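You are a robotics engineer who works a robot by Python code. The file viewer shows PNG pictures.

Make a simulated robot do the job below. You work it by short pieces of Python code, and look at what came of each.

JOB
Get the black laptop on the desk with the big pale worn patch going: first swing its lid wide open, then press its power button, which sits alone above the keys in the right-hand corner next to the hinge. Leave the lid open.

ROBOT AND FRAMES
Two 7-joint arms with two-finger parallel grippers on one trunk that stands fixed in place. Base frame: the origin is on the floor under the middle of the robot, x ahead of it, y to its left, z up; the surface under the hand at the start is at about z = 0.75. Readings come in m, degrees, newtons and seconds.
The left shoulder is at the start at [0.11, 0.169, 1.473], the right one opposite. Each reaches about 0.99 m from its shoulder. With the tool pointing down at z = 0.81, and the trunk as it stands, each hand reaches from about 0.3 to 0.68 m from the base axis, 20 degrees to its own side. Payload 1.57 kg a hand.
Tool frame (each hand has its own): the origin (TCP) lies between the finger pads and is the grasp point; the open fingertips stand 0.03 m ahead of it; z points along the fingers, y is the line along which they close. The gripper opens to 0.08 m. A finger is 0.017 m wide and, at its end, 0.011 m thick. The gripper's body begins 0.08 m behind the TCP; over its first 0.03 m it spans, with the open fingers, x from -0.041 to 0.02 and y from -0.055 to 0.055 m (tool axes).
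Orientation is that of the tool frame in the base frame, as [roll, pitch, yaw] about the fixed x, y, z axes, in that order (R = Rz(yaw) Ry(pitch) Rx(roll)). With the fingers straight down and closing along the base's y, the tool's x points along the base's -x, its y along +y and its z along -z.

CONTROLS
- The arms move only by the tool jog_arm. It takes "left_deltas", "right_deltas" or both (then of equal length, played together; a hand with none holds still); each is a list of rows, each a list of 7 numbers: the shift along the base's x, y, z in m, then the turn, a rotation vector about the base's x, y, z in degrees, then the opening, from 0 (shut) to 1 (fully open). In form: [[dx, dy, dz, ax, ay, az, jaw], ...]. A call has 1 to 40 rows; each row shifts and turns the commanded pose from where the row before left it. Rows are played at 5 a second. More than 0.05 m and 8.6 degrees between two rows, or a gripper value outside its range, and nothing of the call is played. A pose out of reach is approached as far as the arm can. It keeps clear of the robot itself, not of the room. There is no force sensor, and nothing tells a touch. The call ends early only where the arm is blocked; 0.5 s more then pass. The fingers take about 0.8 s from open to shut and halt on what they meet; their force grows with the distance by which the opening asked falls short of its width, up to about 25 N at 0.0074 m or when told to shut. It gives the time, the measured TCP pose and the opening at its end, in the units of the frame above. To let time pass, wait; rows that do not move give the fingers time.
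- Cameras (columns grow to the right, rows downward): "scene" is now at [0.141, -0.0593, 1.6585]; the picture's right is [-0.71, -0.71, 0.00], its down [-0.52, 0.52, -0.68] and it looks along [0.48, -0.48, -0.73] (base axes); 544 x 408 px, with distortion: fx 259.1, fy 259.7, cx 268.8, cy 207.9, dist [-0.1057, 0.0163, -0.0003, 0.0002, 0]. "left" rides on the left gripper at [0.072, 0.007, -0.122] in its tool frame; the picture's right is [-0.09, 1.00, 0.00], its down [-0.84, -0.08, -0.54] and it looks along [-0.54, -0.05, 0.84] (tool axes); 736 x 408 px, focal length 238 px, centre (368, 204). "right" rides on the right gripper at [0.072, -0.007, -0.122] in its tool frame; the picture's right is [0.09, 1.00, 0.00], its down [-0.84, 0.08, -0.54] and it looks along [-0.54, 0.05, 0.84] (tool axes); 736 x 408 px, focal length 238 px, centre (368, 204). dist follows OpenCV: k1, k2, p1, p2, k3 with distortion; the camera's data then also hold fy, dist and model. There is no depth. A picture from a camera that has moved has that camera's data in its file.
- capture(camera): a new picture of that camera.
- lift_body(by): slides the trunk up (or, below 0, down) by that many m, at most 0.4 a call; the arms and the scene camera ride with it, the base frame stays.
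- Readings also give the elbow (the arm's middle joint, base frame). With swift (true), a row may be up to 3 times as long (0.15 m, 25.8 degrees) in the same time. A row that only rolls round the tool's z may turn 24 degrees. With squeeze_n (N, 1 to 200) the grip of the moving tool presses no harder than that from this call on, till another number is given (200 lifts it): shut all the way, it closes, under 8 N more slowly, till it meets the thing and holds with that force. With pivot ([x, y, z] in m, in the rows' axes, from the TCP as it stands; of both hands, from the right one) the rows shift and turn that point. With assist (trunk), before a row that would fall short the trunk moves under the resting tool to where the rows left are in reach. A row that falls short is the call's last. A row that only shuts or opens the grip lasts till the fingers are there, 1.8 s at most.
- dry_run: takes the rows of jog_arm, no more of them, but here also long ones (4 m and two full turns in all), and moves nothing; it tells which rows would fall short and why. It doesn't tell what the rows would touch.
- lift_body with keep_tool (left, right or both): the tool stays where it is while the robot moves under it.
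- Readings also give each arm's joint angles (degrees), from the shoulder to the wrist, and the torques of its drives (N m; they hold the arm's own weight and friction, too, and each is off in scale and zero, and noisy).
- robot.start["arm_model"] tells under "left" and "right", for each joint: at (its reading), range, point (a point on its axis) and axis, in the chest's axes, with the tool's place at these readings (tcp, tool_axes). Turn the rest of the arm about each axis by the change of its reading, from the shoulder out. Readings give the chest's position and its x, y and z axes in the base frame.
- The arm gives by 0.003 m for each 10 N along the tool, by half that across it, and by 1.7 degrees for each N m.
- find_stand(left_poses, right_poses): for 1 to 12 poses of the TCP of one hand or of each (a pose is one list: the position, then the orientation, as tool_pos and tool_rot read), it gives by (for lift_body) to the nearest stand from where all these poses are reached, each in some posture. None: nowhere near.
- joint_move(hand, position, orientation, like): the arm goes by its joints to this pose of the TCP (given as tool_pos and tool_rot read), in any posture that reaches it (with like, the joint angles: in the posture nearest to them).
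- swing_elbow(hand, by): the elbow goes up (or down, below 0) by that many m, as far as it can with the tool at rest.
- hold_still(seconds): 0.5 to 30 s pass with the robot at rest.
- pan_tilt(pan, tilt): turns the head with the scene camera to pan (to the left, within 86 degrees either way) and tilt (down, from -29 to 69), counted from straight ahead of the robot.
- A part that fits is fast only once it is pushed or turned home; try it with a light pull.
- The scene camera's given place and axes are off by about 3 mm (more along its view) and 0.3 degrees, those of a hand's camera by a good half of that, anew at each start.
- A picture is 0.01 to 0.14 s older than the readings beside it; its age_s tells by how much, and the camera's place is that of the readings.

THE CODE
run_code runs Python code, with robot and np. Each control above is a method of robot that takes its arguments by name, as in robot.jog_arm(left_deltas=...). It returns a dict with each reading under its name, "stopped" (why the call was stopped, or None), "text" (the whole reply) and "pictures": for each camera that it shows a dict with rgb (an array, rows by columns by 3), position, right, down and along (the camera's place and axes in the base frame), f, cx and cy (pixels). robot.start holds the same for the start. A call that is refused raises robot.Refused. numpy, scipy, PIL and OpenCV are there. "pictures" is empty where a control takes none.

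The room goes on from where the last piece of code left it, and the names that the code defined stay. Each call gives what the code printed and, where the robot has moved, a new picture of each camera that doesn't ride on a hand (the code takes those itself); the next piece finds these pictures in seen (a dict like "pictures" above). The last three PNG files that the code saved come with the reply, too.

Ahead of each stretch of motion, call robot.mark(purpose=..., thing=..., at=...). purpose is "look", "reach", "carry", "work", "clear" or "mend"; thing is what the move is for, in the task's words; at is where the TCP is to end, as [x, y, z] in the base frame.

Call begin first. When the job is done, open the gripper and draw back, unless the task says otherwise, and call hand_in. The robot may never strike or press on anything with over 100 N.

Request:
begin()

```text
The code runs in /workdir/runs/start0.
t: 0.0
left_tool_pos: [0.6947, -0.0221, 1.1286]
left_tool_rot: [179.9, -0.1, -180.0]
left_opening: 0.08
left_joint angles: [-1.7, 33.8, -11.0, 0.8, 4.3, -34.5, 24.3]
left_joint torques: [-0.28, 13.6, 0.31, 4.95, 0.11, 0.07, -0.01]
left_elbow: [0.5124, 0.0605, 1.3914]
right_tool_pos: [0.292, -0.7146, 1.2041]
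right_tool_rot: [-180.0, -0.1, -179.9]
right_opening: 0.0799
right_joint angles: [36.6, 35.9, 22.4, 3.7, -13.7, -38.9, -86.3]
right_joint torques: [-0.51, 11.4, -3.47, 3.33, -0.03, 0.13, 0.04]
right_elbow: [0.278, -0.523, 1.4284]
trunk travel left (down, up): [-0.787, 0.103]
chest position: [0.0037, -0.0016, 1.388]
chest axes: [[1.0, 0.0, -0.0029], [0.0, 1.0, 0.0017], [0.0029, -0.0017, 1.0]]
head pan, tilt: [-45.2, 47.0]
at 0 s; pictures: scene
```

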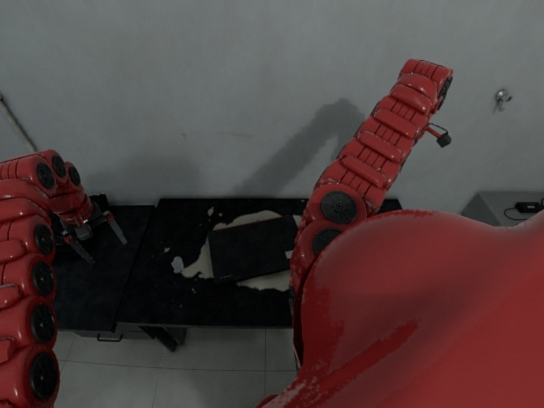

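```python
import cv2, json
from PIL import Image
print(robot.start.keys())
for k,v in robot.start.items():
    if k not in('pictures','text'): print(k, v)
pics={}
for c in ['scene','left','right']:
    r=robot.capture(camera=c)
    p=r['pictures'][c]; pics[c]=p
    print(c,{k:v for k,v in p.items() if k!='rgb'})
def save(p,name,s=2,box=None,gain=1.0):
    im=p['rgb']
    if box: im=im[box[1]:box[3],box[0]:box[2]]
    im=np.clip(255*(im/255.)**(1/gain),0,255).astype(np.uint8)
    Image.fromarray(cv2.resize(im,None,fx=s,fy=s,interpolation=cv2.INTER_CUBIC)).save(name)
save(pics['scene'],'s.png',5,(130,170,420,350),1.8)
save(pics['left'],'l.png',2,None,1.5)
save(pics['right'],'r.png',2,None,1.5)
```

```text
dict_keys(['stopped', 'text', 't', 'left_tool_pos', 'left_tool_rot', 'left_opening', 'left_joint angles', 'left_joint torques', 'left_elbow', 'right_tool_pos', 'right_tool_rot', 'right_opening', 'right_joint angles', 'right_joint torques', 'right_elbow', 'trunk travel left (down, up)', 'chest position', 'chest axes', 'head pan, tilt', 'pictures', 'arm_model'])
stopped None
t 0.0
left_tool_pos [0.6947, -0.0221, 1.1286]
left_tool_rot [179.9, -0.1, -180.0]
left_opening 0.08
left_joint angles [-1.7, 33.8, -11.0, 0.8, 4.3, -34.5, 24.3]
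left_joint torques [-0.28, 13.6, 0.31, 4.95, 0.11, 0.07, -0.01]
left_elbow [0.5124, 0.0605, 1.3914]
right_tool_pos [0.292, -0.7146, 1.2041]
right_tool_rot [-180.0, -0.1, -179.9]
right_opening 0.0799
right_joint angles [36.6, 35.9, 22.4, 3.7, -13.7, -38.9, -86.3]
right_joint torques [-0.51, 11.4, -3.47, 3.33, -0.03, 0.13, 0.04]
right_elbow [0.278, -0.523, 1.4284]
trunk travel left (down, up) [-0.787, 0.103]
chest position [0.0037, -0.0016, 1.388]
chest axes [[1.0, 0.0, -0.0029], [0.0, 1.0, 0.0017], [0.0029, -0.0017, 1.0]]
head pan, tilt [-45.2, 47.0]
arm_model {'left': {'at': [-1.71, 33.79, -10.99, 0.76, 4.35, -34.5, 24.32], 'range': [[-141.0, 141.0], [-24.0, 37.0], [-36.0, 36.0], [-17.0, 37.0], [-164.0, 164.0], [-39.0, 39.0], [-172.0, 172.0]], 'point': [[0.1058, 0.1719, 0.0856], [0.1914, 0.1691, -0.069], [0.3029, 0.1548, -0.0461], [0.5085, 0.0626, 0.0012], [0.5595, 0.0396, 0.0149], [0.6867, -0.0179, -0.0398], [0.6869, -0.0181, -0.0998]], 'axis': [[-0.0029, 0.0017, 1.0], [-0.0894, -2.9987, 0.0049], [-0.3998, 0.0151, 1.9596], [-1.5763, -3.6646, -0.2933], [-0.8852, 0.3998, -0.2378], [-1.2351, -2.734, 0.001], [-0.0038, 0.0021, 1.0]], 'slides': [False, False, False, False, False, False, False], 'tcp': [0.6875, -0.0184, -0.2548], 'tool_axes': [[-1.0, -0.0002, -0.0038], [-0.0002, 1.0, -0.0021], [0.0038, -0.0021, -1.0]]}, 'right': {'at': [36.62, 35.89, 22.35, 3.7, -13.74, -38.94, -86.27], 'range': [[-141.0, 141.0], [-24.0, 37.0], [-36.0, 36.0], [-17.0, 37.0], [-164.0, 164.0], [-39.0, 39.0], [-172.0, 172.0]], 'point': [[0.1058, -0.1668, 0.0862], [0.1772, -0.2198, -0.0632], [0.2488, -0.3004, -0.0292], [0.2715, -0.5177, 0.0418], [0.2747, -0.5689, 0.0679], [0.2841, -0.7098, 0.0361], [0.2844, -0.71, -0.0239]], 'axis': [[0.0029, -0.0017, -1.0], [-1.7896, -2.4078, -0.001], [0.4929, -0.3656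, -1.9035], [-3.8451, -0.6842, -0.8643], [0.0562, -0.8893, 0.4538], [-2.9935, -0.1962, -0.0134], [0.0047, -0.0027, -1.0]], 'slides': [False, False, False, False, False, False, False], 'tcp': [0.2851, -0.7104, -0.1789], 'tool_axes': [[-1.0, -0.0004, -0.0047], [-0.0004, 1.0, -0.0027], [0.0047, -0.0027, -1.0]]}}
scene {'position': array([ 0.141 , -0.0593,  1.6585]), 'right': array([-0.709 , -0.7052,  0.0008]), 'down': array([-0.5173,  0.5194, -0.6802]), 'along': array([ 0.4792, -0.4827, -0.7331]), 'f': 259.1, 'cx': 268.8, 'cy': 207.9, 'fy': 259.7, 'dist': array([-0.1057,  0.0163, -0.0003,  0.0002,  0.    ]), 'model': 'radial', 'age_s': 0.026}
left {'position': array([ 0.6219, -0.0135,  1.2504]), 'right': array([0.0924, 0.9958, 0.0016]), 'down': array([ 0.8379, -0.0786,  0.5402]), 'along': array([ 0.5381, -0.0487, -0.8415]), 'f': 237.9, 'cx': 368.0, 'cy': 204.0, 'age_s': 0.017}
right {'position': array([ 0.2199, -0.7218,  1.3259]), 'right': array([-9.160e-02,  9.958e-01,  4.000e-04]), 'down': array([0.8373, 0.0768, 0.5414]), 'along': array([ 0.5391,  0.05  , -0.8408]), 'f': 237.9, 'cx': 368.0, 'cy': 204.0, 'age_s': 0.027}
at 0 s; pictures: s.png, l.png, r.png
```

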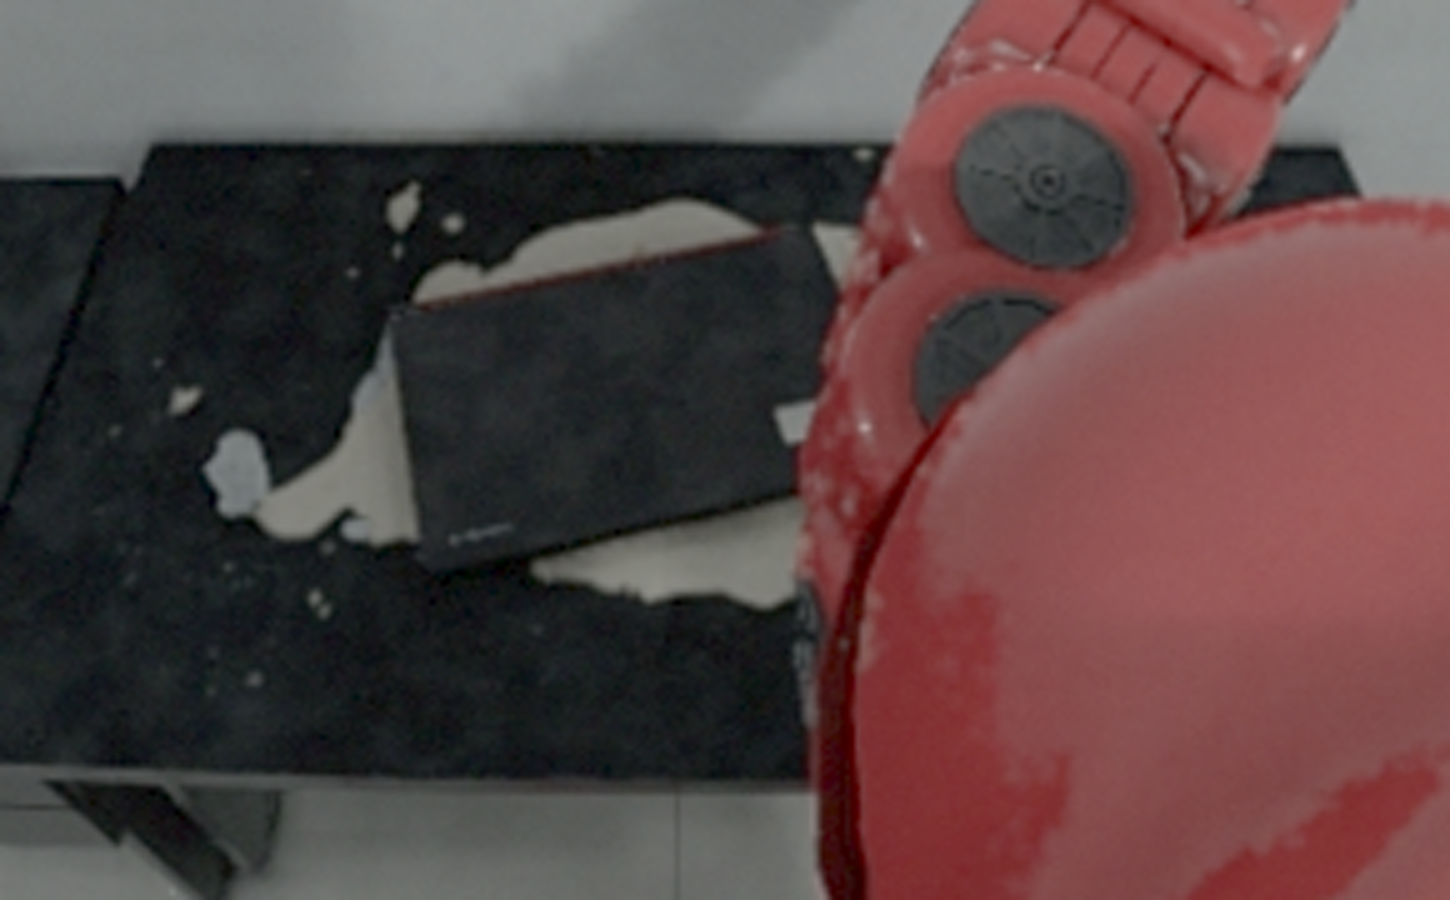

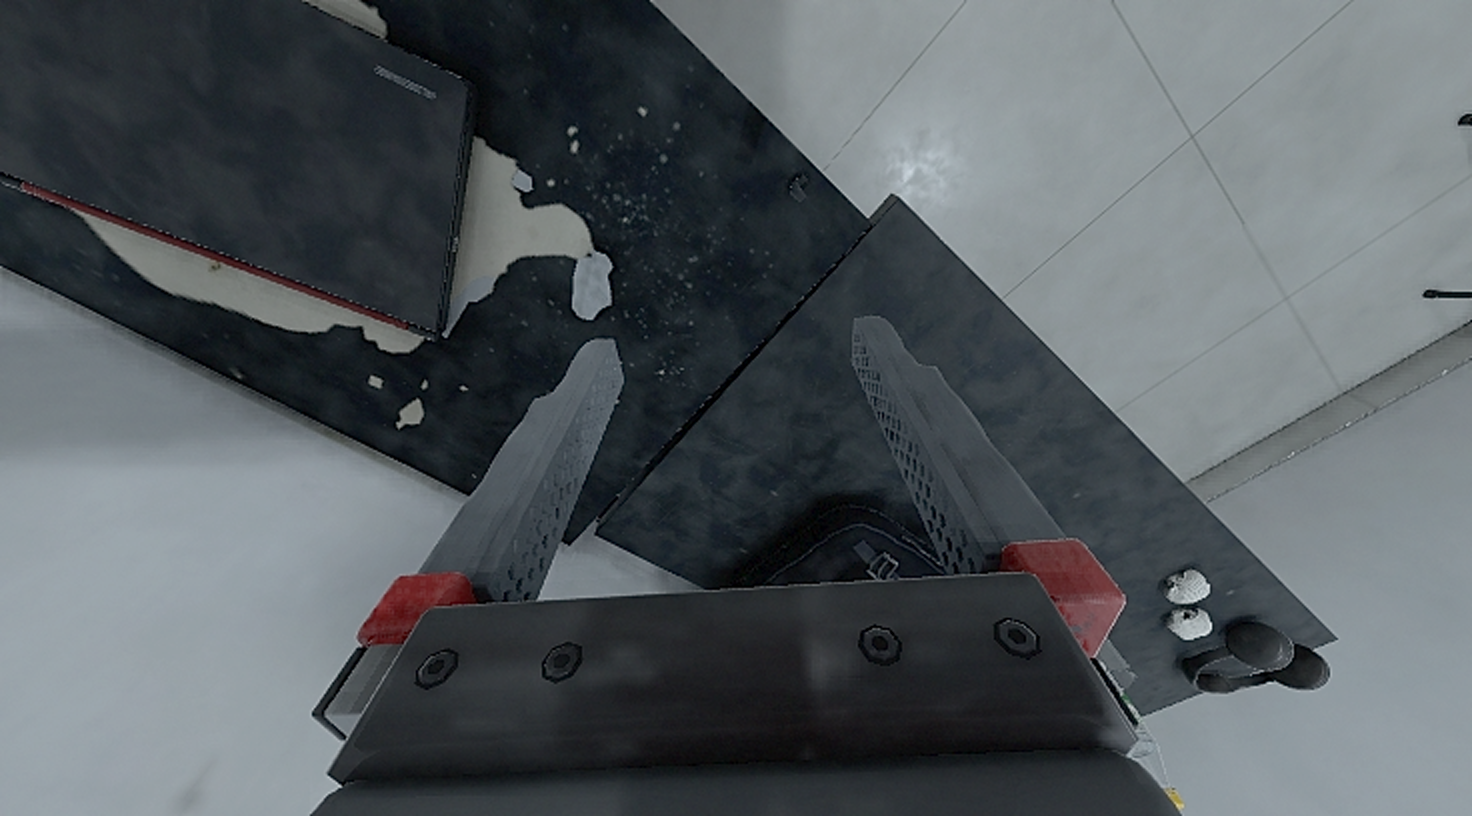

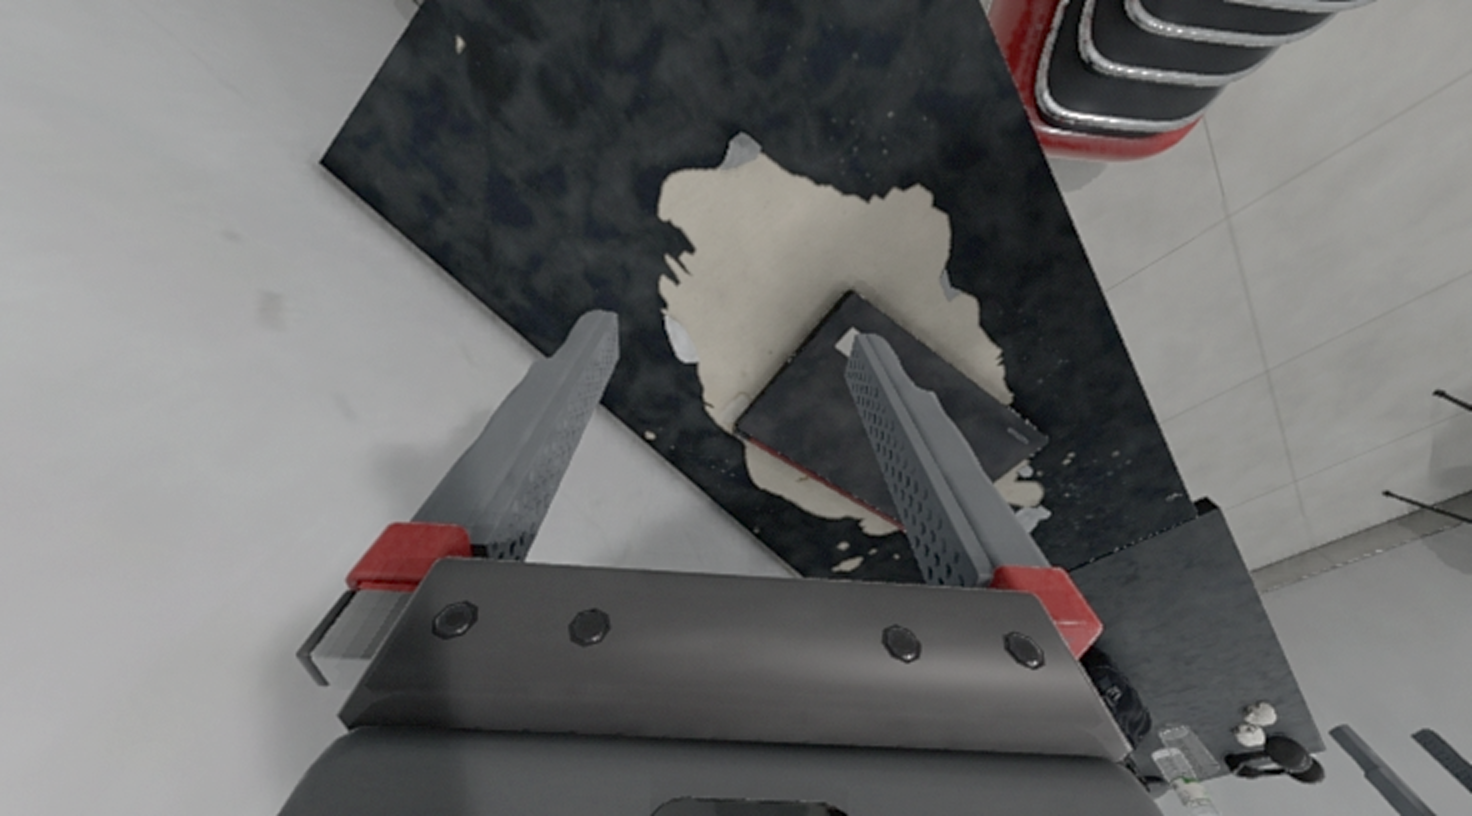

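```python
from scipy.spatial.transform import Rotation as Rot
def ray(p,u,v):
    if 'dist' in p:
        K=np.array([[p['f'],0,p['cx']],[0,p['fy'],p['cy']],[0,0,1]])
        x,y=cv2.undistortPointsIter(np.array([[[u,v]]],float),K,np.array(p['dist']),None,None,(3,100,1e-9))[0,0]
    else:
        x,y=(u-p['cx'])/p['f'],(v-p['cy'])/p['f']
    d=np.array(p['along'])+x*np.array(p['right'])+y*np.array(p['down'])
    return np.array(p['position']),d/np.linalg.norm(d)
def onz(p,u,v,z):
    o,d=ray(p,u,v); return o+d*(z-o[2])/d[2]
def proj(p,P):
    P=np.atleast_2d(P)-p['position']
    z=P@p['along'];x=P@p['right']/z;y=P@p['down']/z
    if 'dist' in p:
        k1,k2,p1,p2,k3=p['dist'];r2=x*x+y*y;f=1+k1*r2+k2*r2**2+k3*r2**3
        x,y=x*f+2*p1*x*y+p2*(r2+2*x*x),y*f+p1*(r2+2*y*y)+2*p2*x*y
        return np.c_[x*p['f']+p['cx'],y*p['fy']+p['cy']]
    return np.c_[x*p['f']+p['cx'],y*p['f']+p['cy']]
def tri(obs):
    A=np.zeros((3,3));b=np.zeros(3)
    for p,u,v in obs:
        o,d=ray(p,u,v);M=np.eye(3)-np.outer(d,d);A+=M;b+=M@o
    X=np.linalg.solve(A,b)
    return X,[np.round(proj(p,X)[0]-[u,v],1) for p,u,v in obs]
def zoom(p,name,box,s=6,gain=1.8,pts=None,step=20,lo=0,hi=255):
    im=p['rgb'][box[1]:box[3],box[0]:box[2]].astype(float)
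    im=np.clip((im-lo)/(hi-lo),0,1)
    im=(255*im**(1/gain)).astype(np.uint8)
    im=cv2.resize(im,None,fx=s,fy=s,interpolation=cv2.INTER_CUBIC).copy()
    for u in range(-(-box[0]//step)*step,box[2],step):
        x=int((u-box[0]+.5)*s);cv2.line(im,(x,0),(x,8),(255,255,0),1);cv2.putText(im,str(u),(x+2,20),0,.4,(255,255,0),1)
    for v in range(-(-box[1]//step)*step,box[3],step):
        y=int((v-box[1]+.5)*s);cv2.line(im,(0,y),(8,y),(255,255,0),1);cv2.putText(im,str(v),(10,y+4),0,.4,(255,255,0),1)
    if pts is not None:
        for u,v in pts: cv2.circle(im,(int((u-box[0]+.5)*s),int((v-box[1]+.5)*s)),3,(0,255,0),1)
    Image.fromarray(im).save(name)
zoom(pics['left'],'l.png',(0,0,260,190),6,1.6,hi=160)
zoom(pics['right'],'r.png',(350,130,540,280),7,1.6,hi=180)
S,L,R=pics['scene'],pics['left'],pics['right']
print('hingeL',tri([(S,208.2,232.5),(L,220.5,167)]))
print('frontL',tri([(S,215,281),(L,235,41),(R,523,220)]))
print('hingeR',tri([(S,291,214.5),(R,367.5,214)]))
print('patch',tri([(S,210.3,211),(L,205.5,206),(R,424,282)]))
print('patch2',tri([(S,220.3,214),(L,187.5,190.5),(R,421,272.5)]))
```

```text
hingeL (array([ 0.80613536, -0.35641572,  0.76677707]), [array([0. , 0.4]), array([-0.5,  0.6])])
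frontL (array([ 0.59174633, -0.23435414,  0.77320712]), [array([0.8, 1.9]), array([-1.2,  3.4]), array([0.6, 1.1])])
hingeR (array([ 0.61836223, -0.68737224,  0.7658312 ]), [array([0.4, 0.8]), array([-0.3,  1.4])])
patch (array([ 0.9139644 , -0.44976066,  0.7476791 ]), [array([1.1, 0.5]), array([1. , 0.9]), array([0.4, 0.7])])
patch2 (array([ 0.86553021, -0.47173242,  0.74777305]), [array([1. , 0.4]), array([1.1, 0.6]), array([0.3, 0.8])])
at 0 s; pictures: l.png, r.png
```

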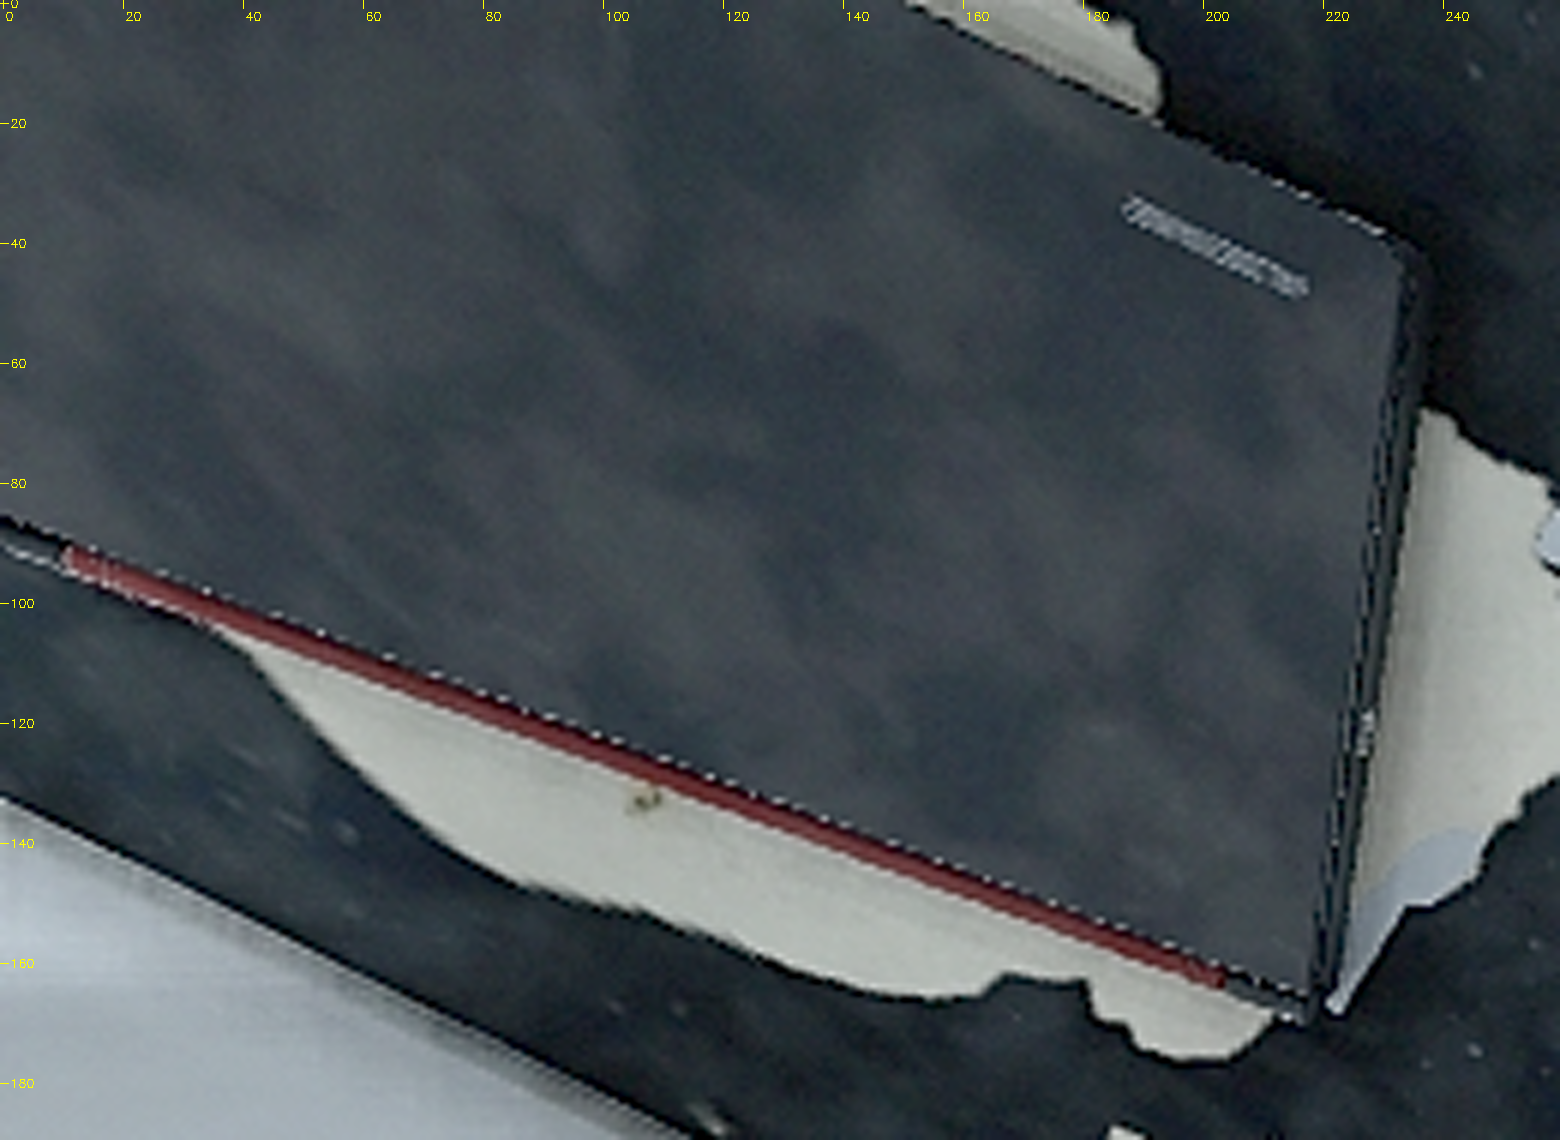

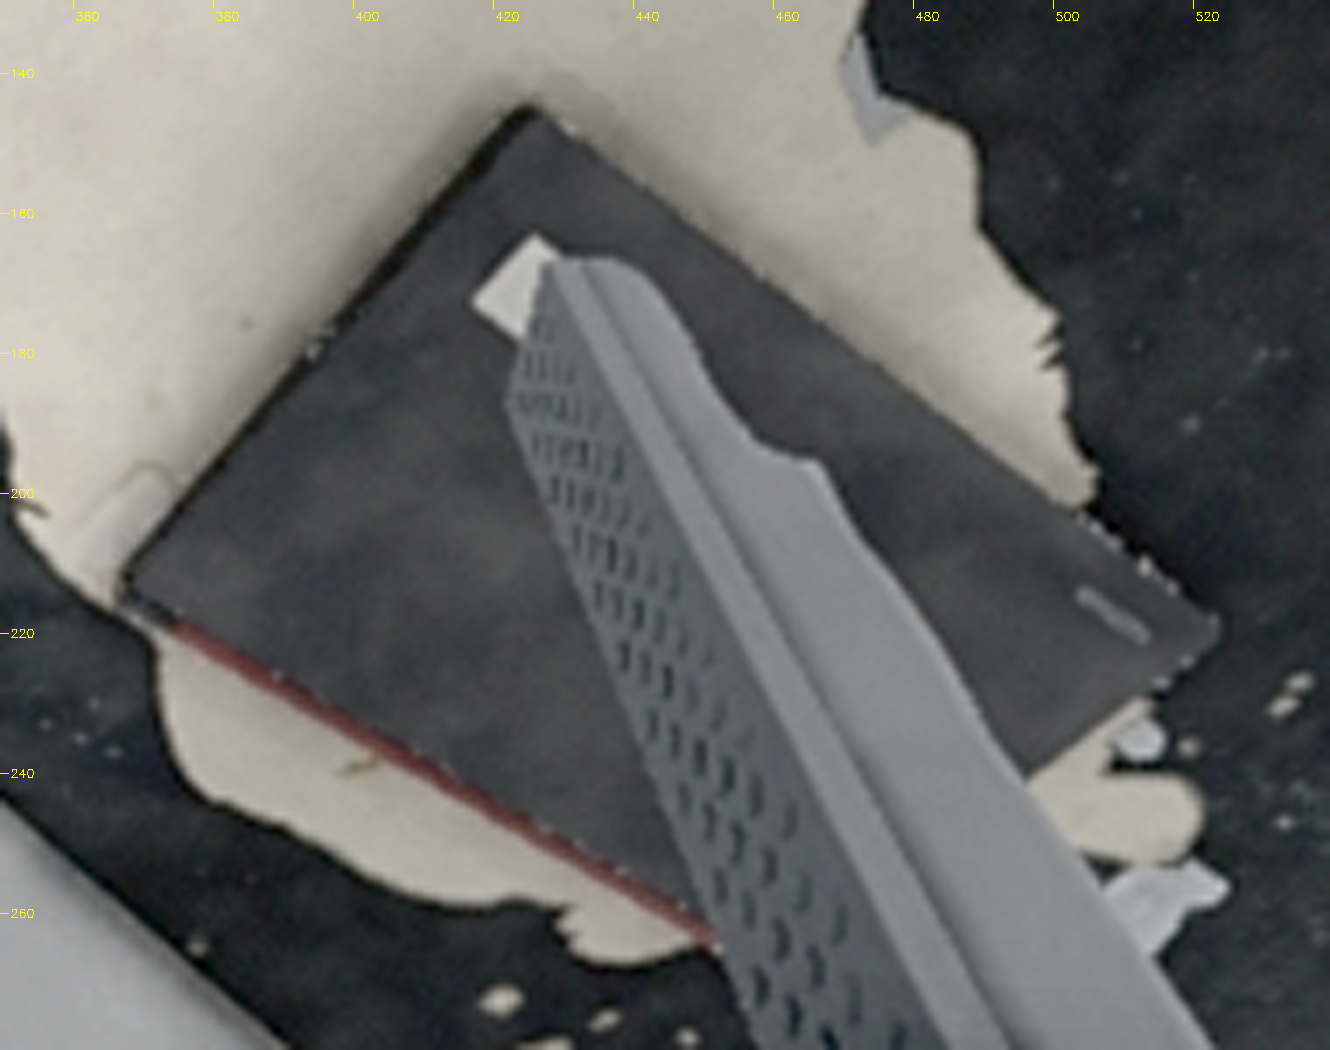

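```python
def avg(c,n=8):
    ims=[]
    for i in range(n):
        p=robot.capture(camera=c)['pictures'][c]; ims.append(p['rgb'].astype(float))
    p=dict(p);p['rgb']=np.mean(ims,0);return p
S=avg('scene',12);L=avg('left',6);R=avg('right',6)
zoom(S,'s.png',(195,200,310,300),12,1.5,hi=90,step=10)
zoom(L,'l.png',(170,10,260,180),7,1.4,hi=110,step=10)
zoom(R,'r.png',(355,135,445,230),12,1.5,hi=130,step=10)
```

```text
at 0 s; pictures: s.png, l.png, r.png
```

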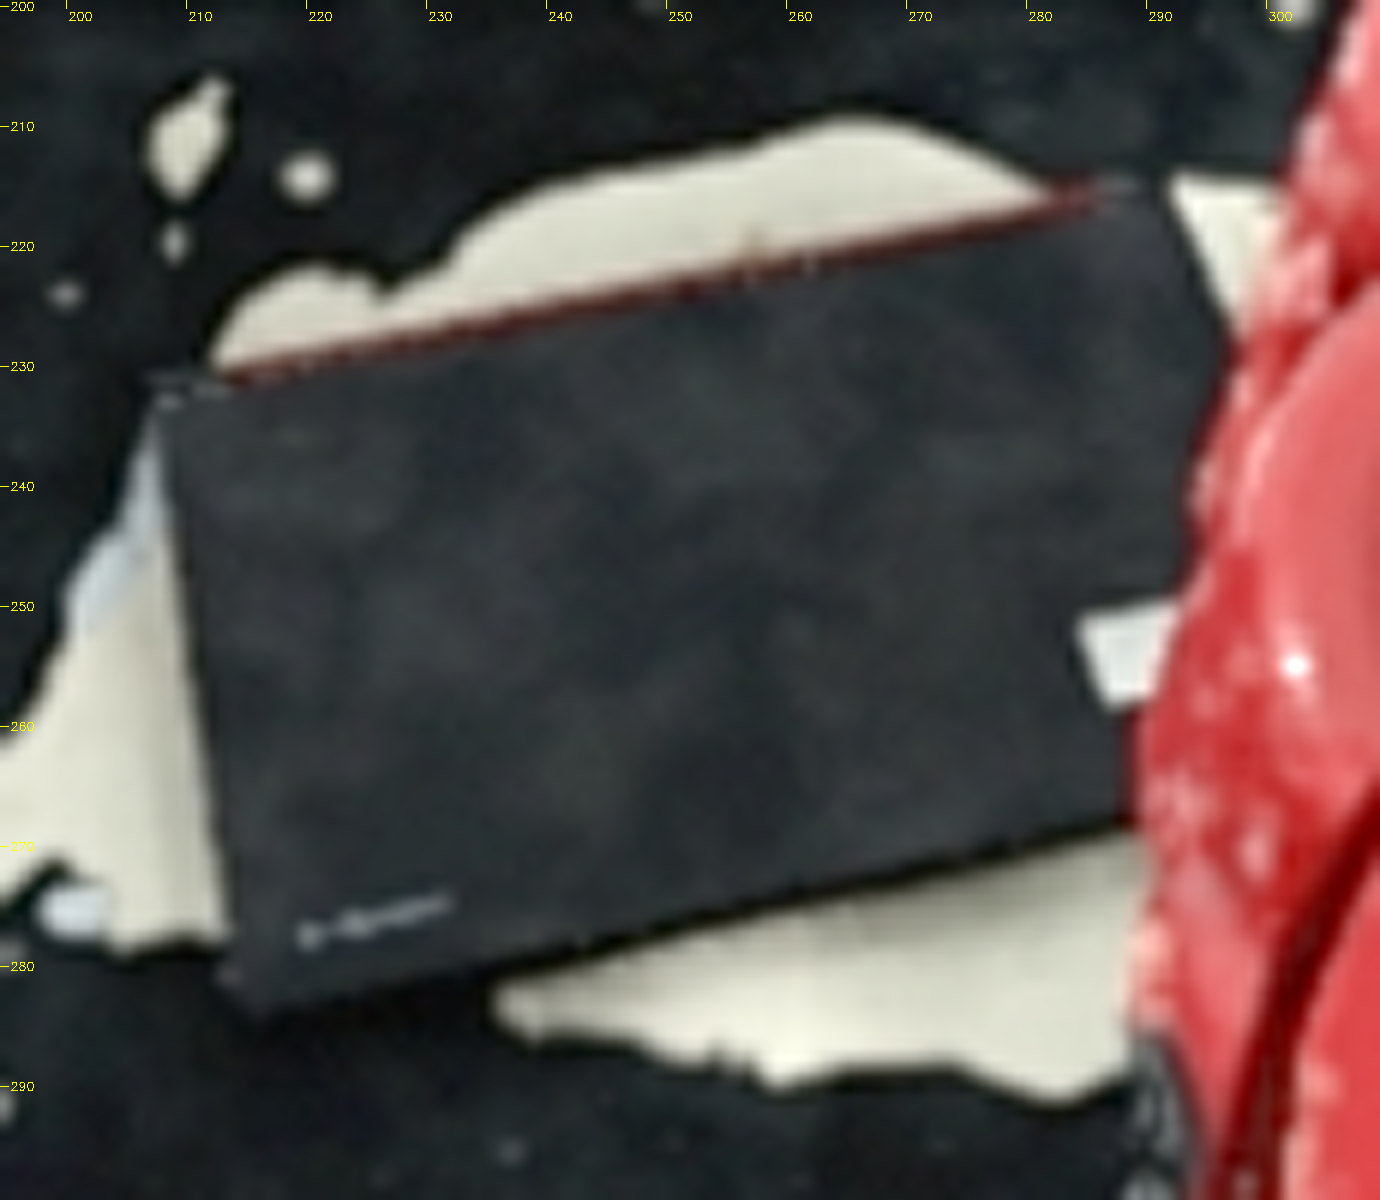

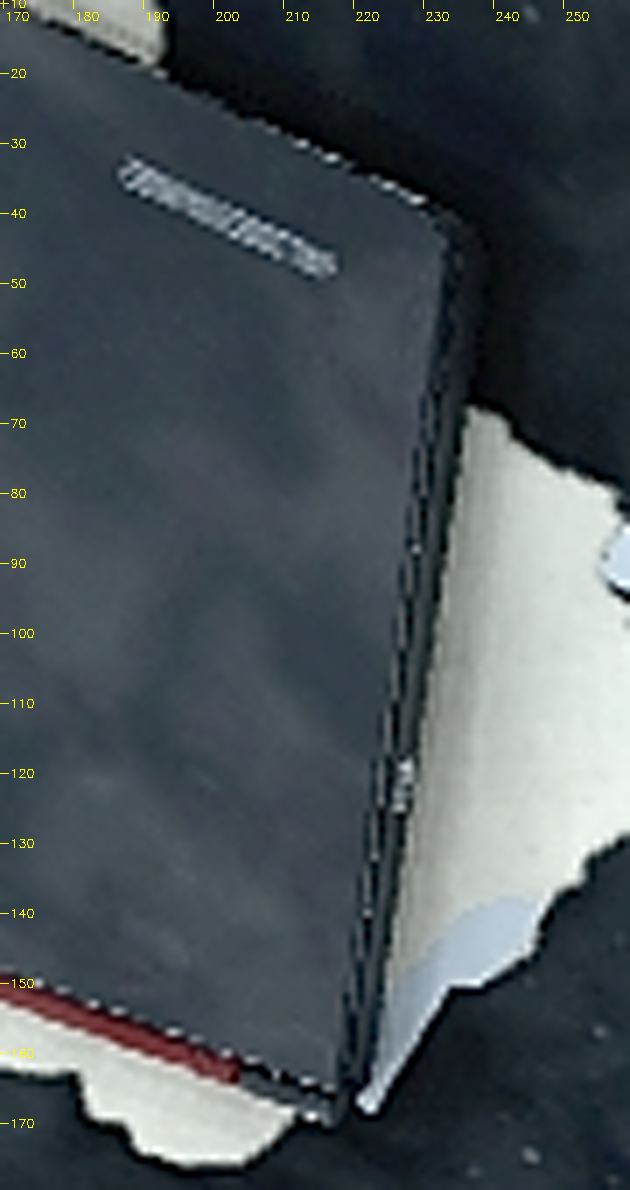

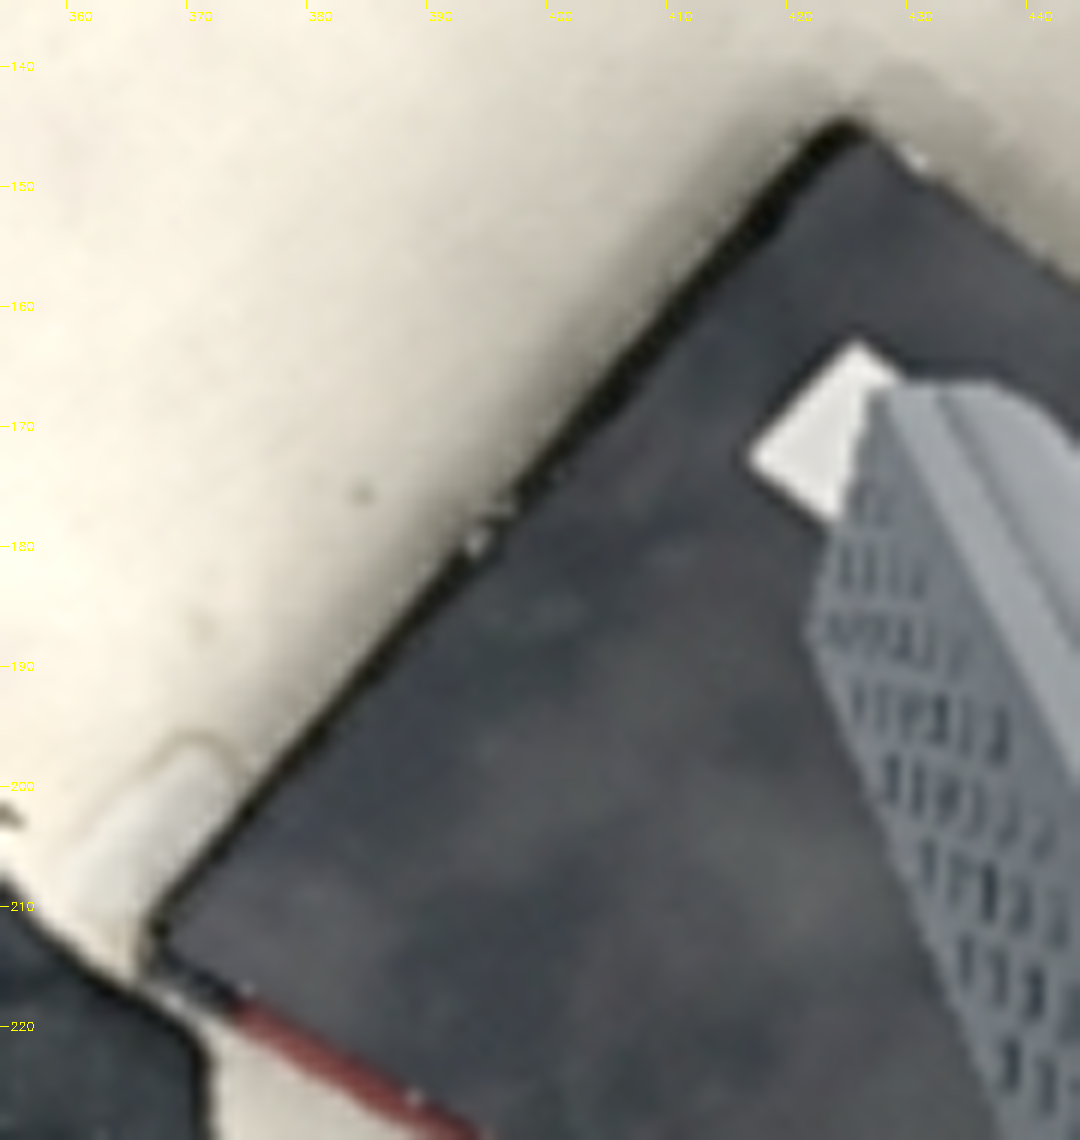

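```python
np.set_printoptions(precision=4,suppress=True,linewidth=160)
print('logoL',tri([(S,219.5,277.7),(L,216.8,48),(R,513.5,221)]))
print('logoR',tri([(S,232.2,274.7),(L,187,33.5),(R,503.5,214.3)]))
print('sticker',tri([(S,284,251),(R,425.6+0,177.5+1)]))
print('red L',tri([(S,212.8,231),(L,203.3,162.5)]))
print('red R',tri([(S,286,215.7),(L,10.7,92.3),(R,374.2,218.7)]))
print('hingeL',tri([(S,207.6,233),(L,218,166)]))
print('frontL',tri([(S,213.8,284),(L,233.5,40),(R,524.5,219)]))
print('hingeR',tri([(S,291.5,215.6),(R,367.7,213)]))
for z in(.765,.77,.775): print('frontR',onz(R,426.3,145,z))
for uv in [(160,198.5),(397,199),(115,321),(290,325)]: print('desk',onz(S,*uv,.748))
print(onz(R,160,80,.748),onz(R,400,288,.748),onz(L,0,133,.748),onz(L,235,247,.748))
zoom(S,'s.png',(0,130,200,330),6,1.8,step=20)
zoom(S,'s2.png',(280,40,544,260),5,1.5,step=20)
```

```text
logoL (array([ 0.5958, -0.2612,  0.7738]), [array([ 1.3, -0.1]), array([2.2, 1.1]), array([0.7, 0.7])])
logoR (array([ 0.5725, -0.3017,  0.7754]), [array([ 0.7, -0.2]), array([1.4, 1.3]), array([0.7, 0.1])])
sticker (array([ 0.5133, -0.5347,  0.7335]), [array([1.6, 2.1]), array([-0.7,  3.8])])
red L (array([ 0.7825, -0.3685,  0.791 ]), [array([ 0., -0.]), array([ 0. , -0.1])])
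red R (array([ 0.626 , -0.665 ,  0.7738]), [array([1. , 0.2]), array([2.3, 0.8]), array([0.5, 1.1])])
hingeL (array([ 0.797 , -0.3495,  0.7805]), [array([0., 0.]), array([-0.1,  0.1])])
frontL (array([ 0.5886, -0.2301,  0.7723]), [array([1.7, 0.3]), array([2.2, 1.9]), array([0.8, 1.1])])
hingeR (array([ 0.6153, -0.6868,  0.7629]), [array([0.3, 0.6]), array([-0.2,  1. ])])
frontR [ 0.3977 -0.5636  0.765 ]
frontR [ 0.3961 -0.565   0.77  ]
frontR [ 0.3945 -0.5664  0.775 ]
desk [ 1.1716 -0.3163  0.748 ]
desk [ 0.3172 -1.1629  0.748 ]
desk [0.7376 0.1168 0.748 ]
desk [ 0.2986 -0.322   0.748 ]
[ 0.3139 -1.1646  0.748 ] [ 0.9516 -0.534   0.748 ] [ 0.6944 -0.796   0.748 ] [ 1.0522 -0.4315  0.748 ]
at 0 s; pictures: s.png, s2.png
```

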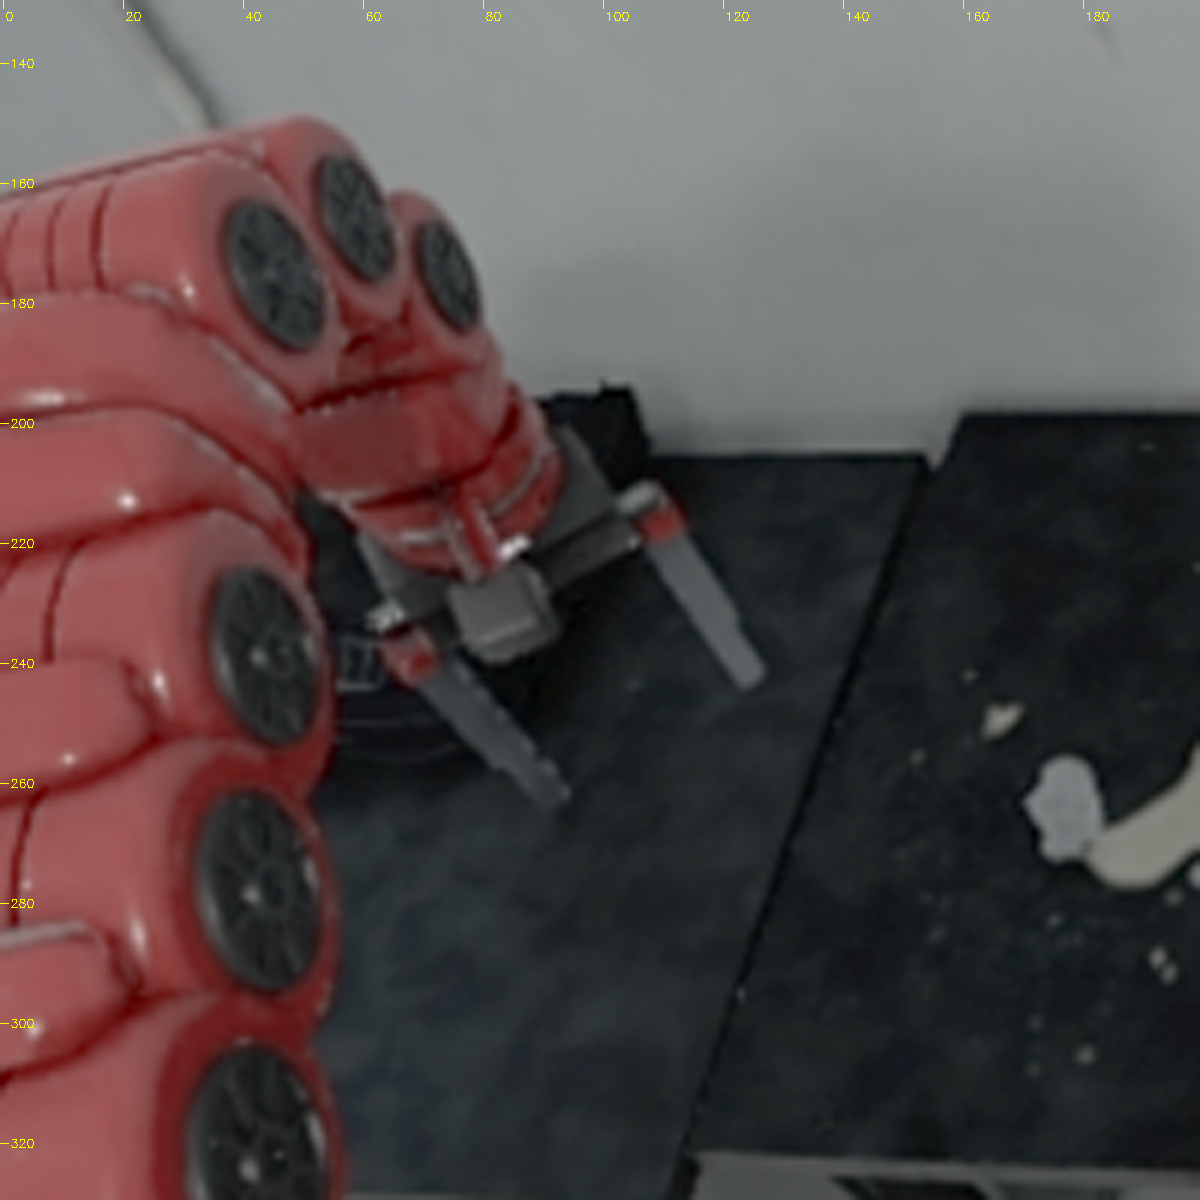

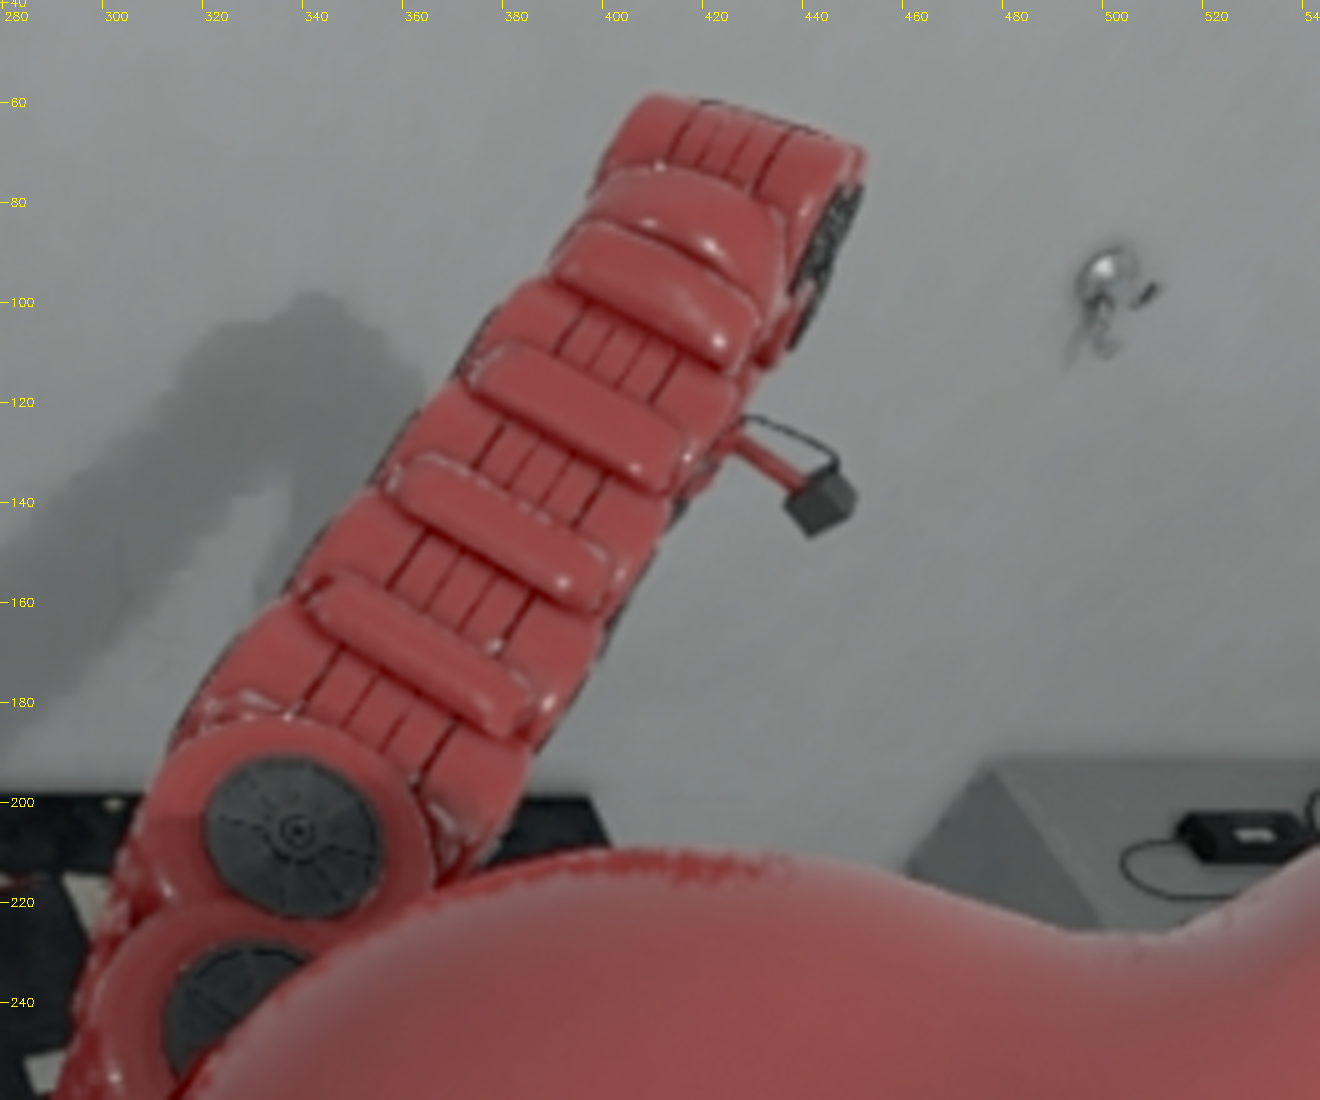

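```python
Z=np.array([0,0,1.])
FL=np.array([.5886,-.2301,.772]);FR=np.array([.3955,-.5655,.772])
lv=(FL-FR)/np.linalg.norm(FL-FR); bv=np.cross(lv,Z); F=(FL+FR)/2
print(F,bv,lv,np.linalg.norm(FL-FR))
def Rtool(p,side=1,yaw=0):
    b=Rot.from_rotvec(Z*np.radians(yaw)).apply(bv); l=np.cross(Z,b)
    z=b*np.cos(np.radians(p))-Z*np.sin(np.radians(p)); x=side*l
    return np.c_[x,np.cross(z,x),z]
def eul(Rm): return Rot.from_matrix(Rm).as_euler('xyz',degrees=True)
def mat(e): return Rot.from_euler('xyz',e,degrees=True).as_matrix()
def pose(P,Rm): return [float(x) for x in list(P)+list(eul(Rm))]
def rows_to(P0,R0,wps,jaw,dmax=.03,amax=6):
    rows=[]
    for w in wps:
        P1,R1=w[0],w[1]; j=w[2] if len(w)>2 else jaw
        rv=Rot.from_matrix(R1@R0.T).as_rotvec(degrees=True); d=P1-P0
        n=max(1,int(np.ceil(max(np.linalg.norm(d)/dmax,np.linalg.norm(rv)/amax)-1e-9)))
        rows+=[[float(x) for x in list(d/n)+list(rv/n)]+[j]]*n
        P0,R0=P1,R1
    return rows
st=robot.start
P0=np.array(st['right_tool_pos']);R0=mat(st['right_tool_rot'])
for side in(1,-1):
    ps=[pose(F-bv*.1+Z*.06,Rtool(20,side)),pose(F-bv*.015+Z*.04,Rtool(20,side)),pose(F+bv*.1+Z*.25,Rtool(20,side)),pose(F+bv*.33+Z*.26,Rtool(20,side)),pose(F+bv*.22-lv*.16+Z*.025,Rtool(65,side))]
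    print(side,robot.find_stand(right_poses=ps)['text'])
    rows=rows_to(P0,R0,[(F-bv*.1+Z*.06,Rtool(20,side))],1)
    r=robot.dry_run(right_deltas=rows);print(len(rows),r)
```

```text
[ 0.492  -0.3978  0.772 ] [ 0.8666 -0.4989  0.    ] [0.4989 0.8666 0.    ] 0.3870152064195928
1 by: None
22 {'stopped': None, 'text': 'right hand would fall short: row 4, 5, 6, 7, 8, 9, 10, 11, 12, 13, 14, 15, 16, 17, 18, 19, 20, 21, 22 (row 4: joint 3, 6 at its end (1 is at the shoulder); short by 0.02 m and 5.0 degrees; another posture of the arm reaches the last pose; with assist the robot looks for a place from which the rows are in reach)', 'right hand would fall short': 'row 4, 5, 6, 7, 8, 9, 10, 11, 12, 13, 14, 15, 16, 17, 18, 19, 20, 21, 22 (row 4: joint 3, 6 at its end (1 is at the shoulder); short by 0.02 m and 5.0 degrees; another posture of the arm reaches the last pose; with assist the robot looks for a place from which the rows are in reach)', 'pictures': {}}
-1 by: None
18 {'stopped': None, 'text': 'right hand would fall short: row 2, 3, 4, 5, 6, 7, 8, 9, 10, 11, 12, 13, 14, 15, 16, 17, 18 (row 2: joint 3, 6 at its end (1 is at the shoulder); short by 0.015 m and 3.0 degrees; another posture of the arm reaches the last pose; with assist the robot looks for a place from which the rows are in reach)', 'right hand would fall short': 'row 2, 3, 4, 5, 6, 7, 8, 9, 10, 11, 12, 13, 14, 15, 16, 17, 18 (row 2: joint 3, 6 at its end (1 is at the shoulder); short by 0.015 m and 3.0 degrees; another posture of the arm reaches the last pose; with assist the robot looks for a place from which the rows are in reach)', 'pictures': {}}
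at 0 s; pictures: scene
```

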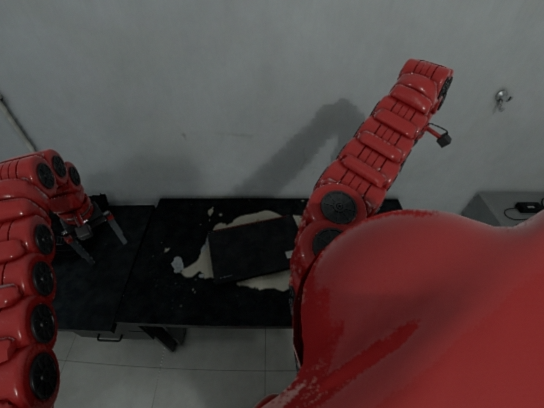

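```python
from scipy.optimize import least_squares
def rx(a):c,s=np.cos(a),np.sin(a);return np.array([[1,0,0],[0,c,-s],[0,s,c]])
def ry(a):c,s=np.cos(a),np.sin(a);return np.array([[c,0,s],[0,1,0],[-s,0,c]])
def rz(a):c,s=np.cos(a),np.sin(a);return np.array([[c,-s,0],[s,c,0],[0,0,1]])
CH=np.array(st['chest axes']).T; 
am=st['arm_model']
PAR=np.array([.0843,.058,.057,.058,.0565,.058,.0576,.055,.0572,.06,.155])
SG={'left':None,'right':None}
def fk(q,hand,dz=0,par=None,sg=None,off=None):
    par=PAR if par is None else par; sg=SG[hand] if sg is None else sg
    off=OFF[hand] if off is None else off
    q=np.radians(q)*sg
    p=np.array(st['chest position'])+CH@np.array(am[hand]['point'][0])+Z*dz
    Rm=rz(q[0]);pts=[p.copy()];key=[p.copy()]
    def go(d):
        nonlocal p
        p=p-Rm[:,2]*d;pts.append(p.copy())
    go(par[0])
    for i in range(3):
        Rm=Rm@ry(q[1])
        if i==2:key.append(p.copy())
        go(par[1] if i<2 else par[2])
    for i in range(2):
        Rm=Rm@rx(q[2])
        if i==1:key.append(p.copy())
        go(par[3] if i<1 else par[4])
    for i in range(4):
        Rm=Rm@ry(q[3])
        if i==3:key.append(p.copy())
        go(par[5] if i<3 else par[6])
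    key.append(p.copy());Rm=Rm@rz(q[4]);go(par[7])
    for i in range(3):
        Rm=Rm@ry(q[5])
        if i==2:key.append(p.copy())
        go(par[8] if i<2 else par[9])
    key.append(p.copy());Rm=Rm@rz(q[6]);go(par[10])
    return p,Rm@rz(off)@np.diag([-1,1,-1]),np.array(pts),np.array(key)
import itertools
OFF={}
for h in('left','right'):
    tk=np.array(st['chest position'])+np.array(am[h]['point'])@CH.T
    best=[]
    for sg in itertools.product([1,-1],repeat=7):
        for off in(0,np.pi/2,np.pi,-np.pi/2):
            p,Rm,pts,key=fk(am[h]['at'],h,sg=np.array(sg),off=off)
            e=np.abs(key-tk).max()+np.linalg.norm(p-st[h+'_tool_pos'])+np.abs(Rm-mat(st[h+'_tool_rot'])).max()
            best.append((e,sg,off))
    best.sort();print(h,best[:3]);SG[h]=np.array(best[0][1]);OFF[h]=best[0][2]
    p,Rm,pts,key=fk(am[h]['at'],h);print(key-tk,p-st[h+'_tool_pos'],eul(Rm))
```

```text
left [(np.float64(0.009049897860219154), (1, -1, 1, -1, 1, -1, 1), 0), (np.float64(0.13257078924088692), (-1, -1, 1, -1, 1, -1, 1), 0), (np.float64(0.1627259862038638), (1, -1, 1, 1, 1, -1, 1), 0)]
[[ 0.      0.      0.    ]
 [ 0.0007 -0.      0.0002]
 [ 0.0004 -0.0001  0.0001]
 [ 0.0006 -0.0002  0.0002]
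 [ 0.0006 -0.0003  0.0002]
 [ 0.0005 -0.0002  0.0008]
 [ 0.0006 -0.0002  0.0008]] [-0.0037  0.0023  0.0033] [-179.9761    0.0606  179.9992]
right [(np.float64(0.01010779535487745), (-1, -1, -1, -1, -1, -1, -1), 0), (np.float64(0.13514017727479952), (-1, -1, -1, -1, -1, -1, 1), 3.141592653589793), (np.float64(0.6109450433078818), (-1, -1, -1, -1, 1, -1, 1), 3.141592653589793)]
[[ 0.      0.      0.    ]
 [ 0.0005 -0.0004  0.0003]
 [ 0.0003 -0.0003  0.0002]
 [ 0.0003 -0.0005  0.0003]
 [ 0.0004 -0.0005  0.0004]
 [ 0.0003 -0.0003  0.0009]
 [ 0.0003 -0.0003  0.0009]] [-0.0034  0.0026  0.0038] [-179.955     0.0995 -179.9753]
at 0 s; pictures: none, as the robot has not moved
```

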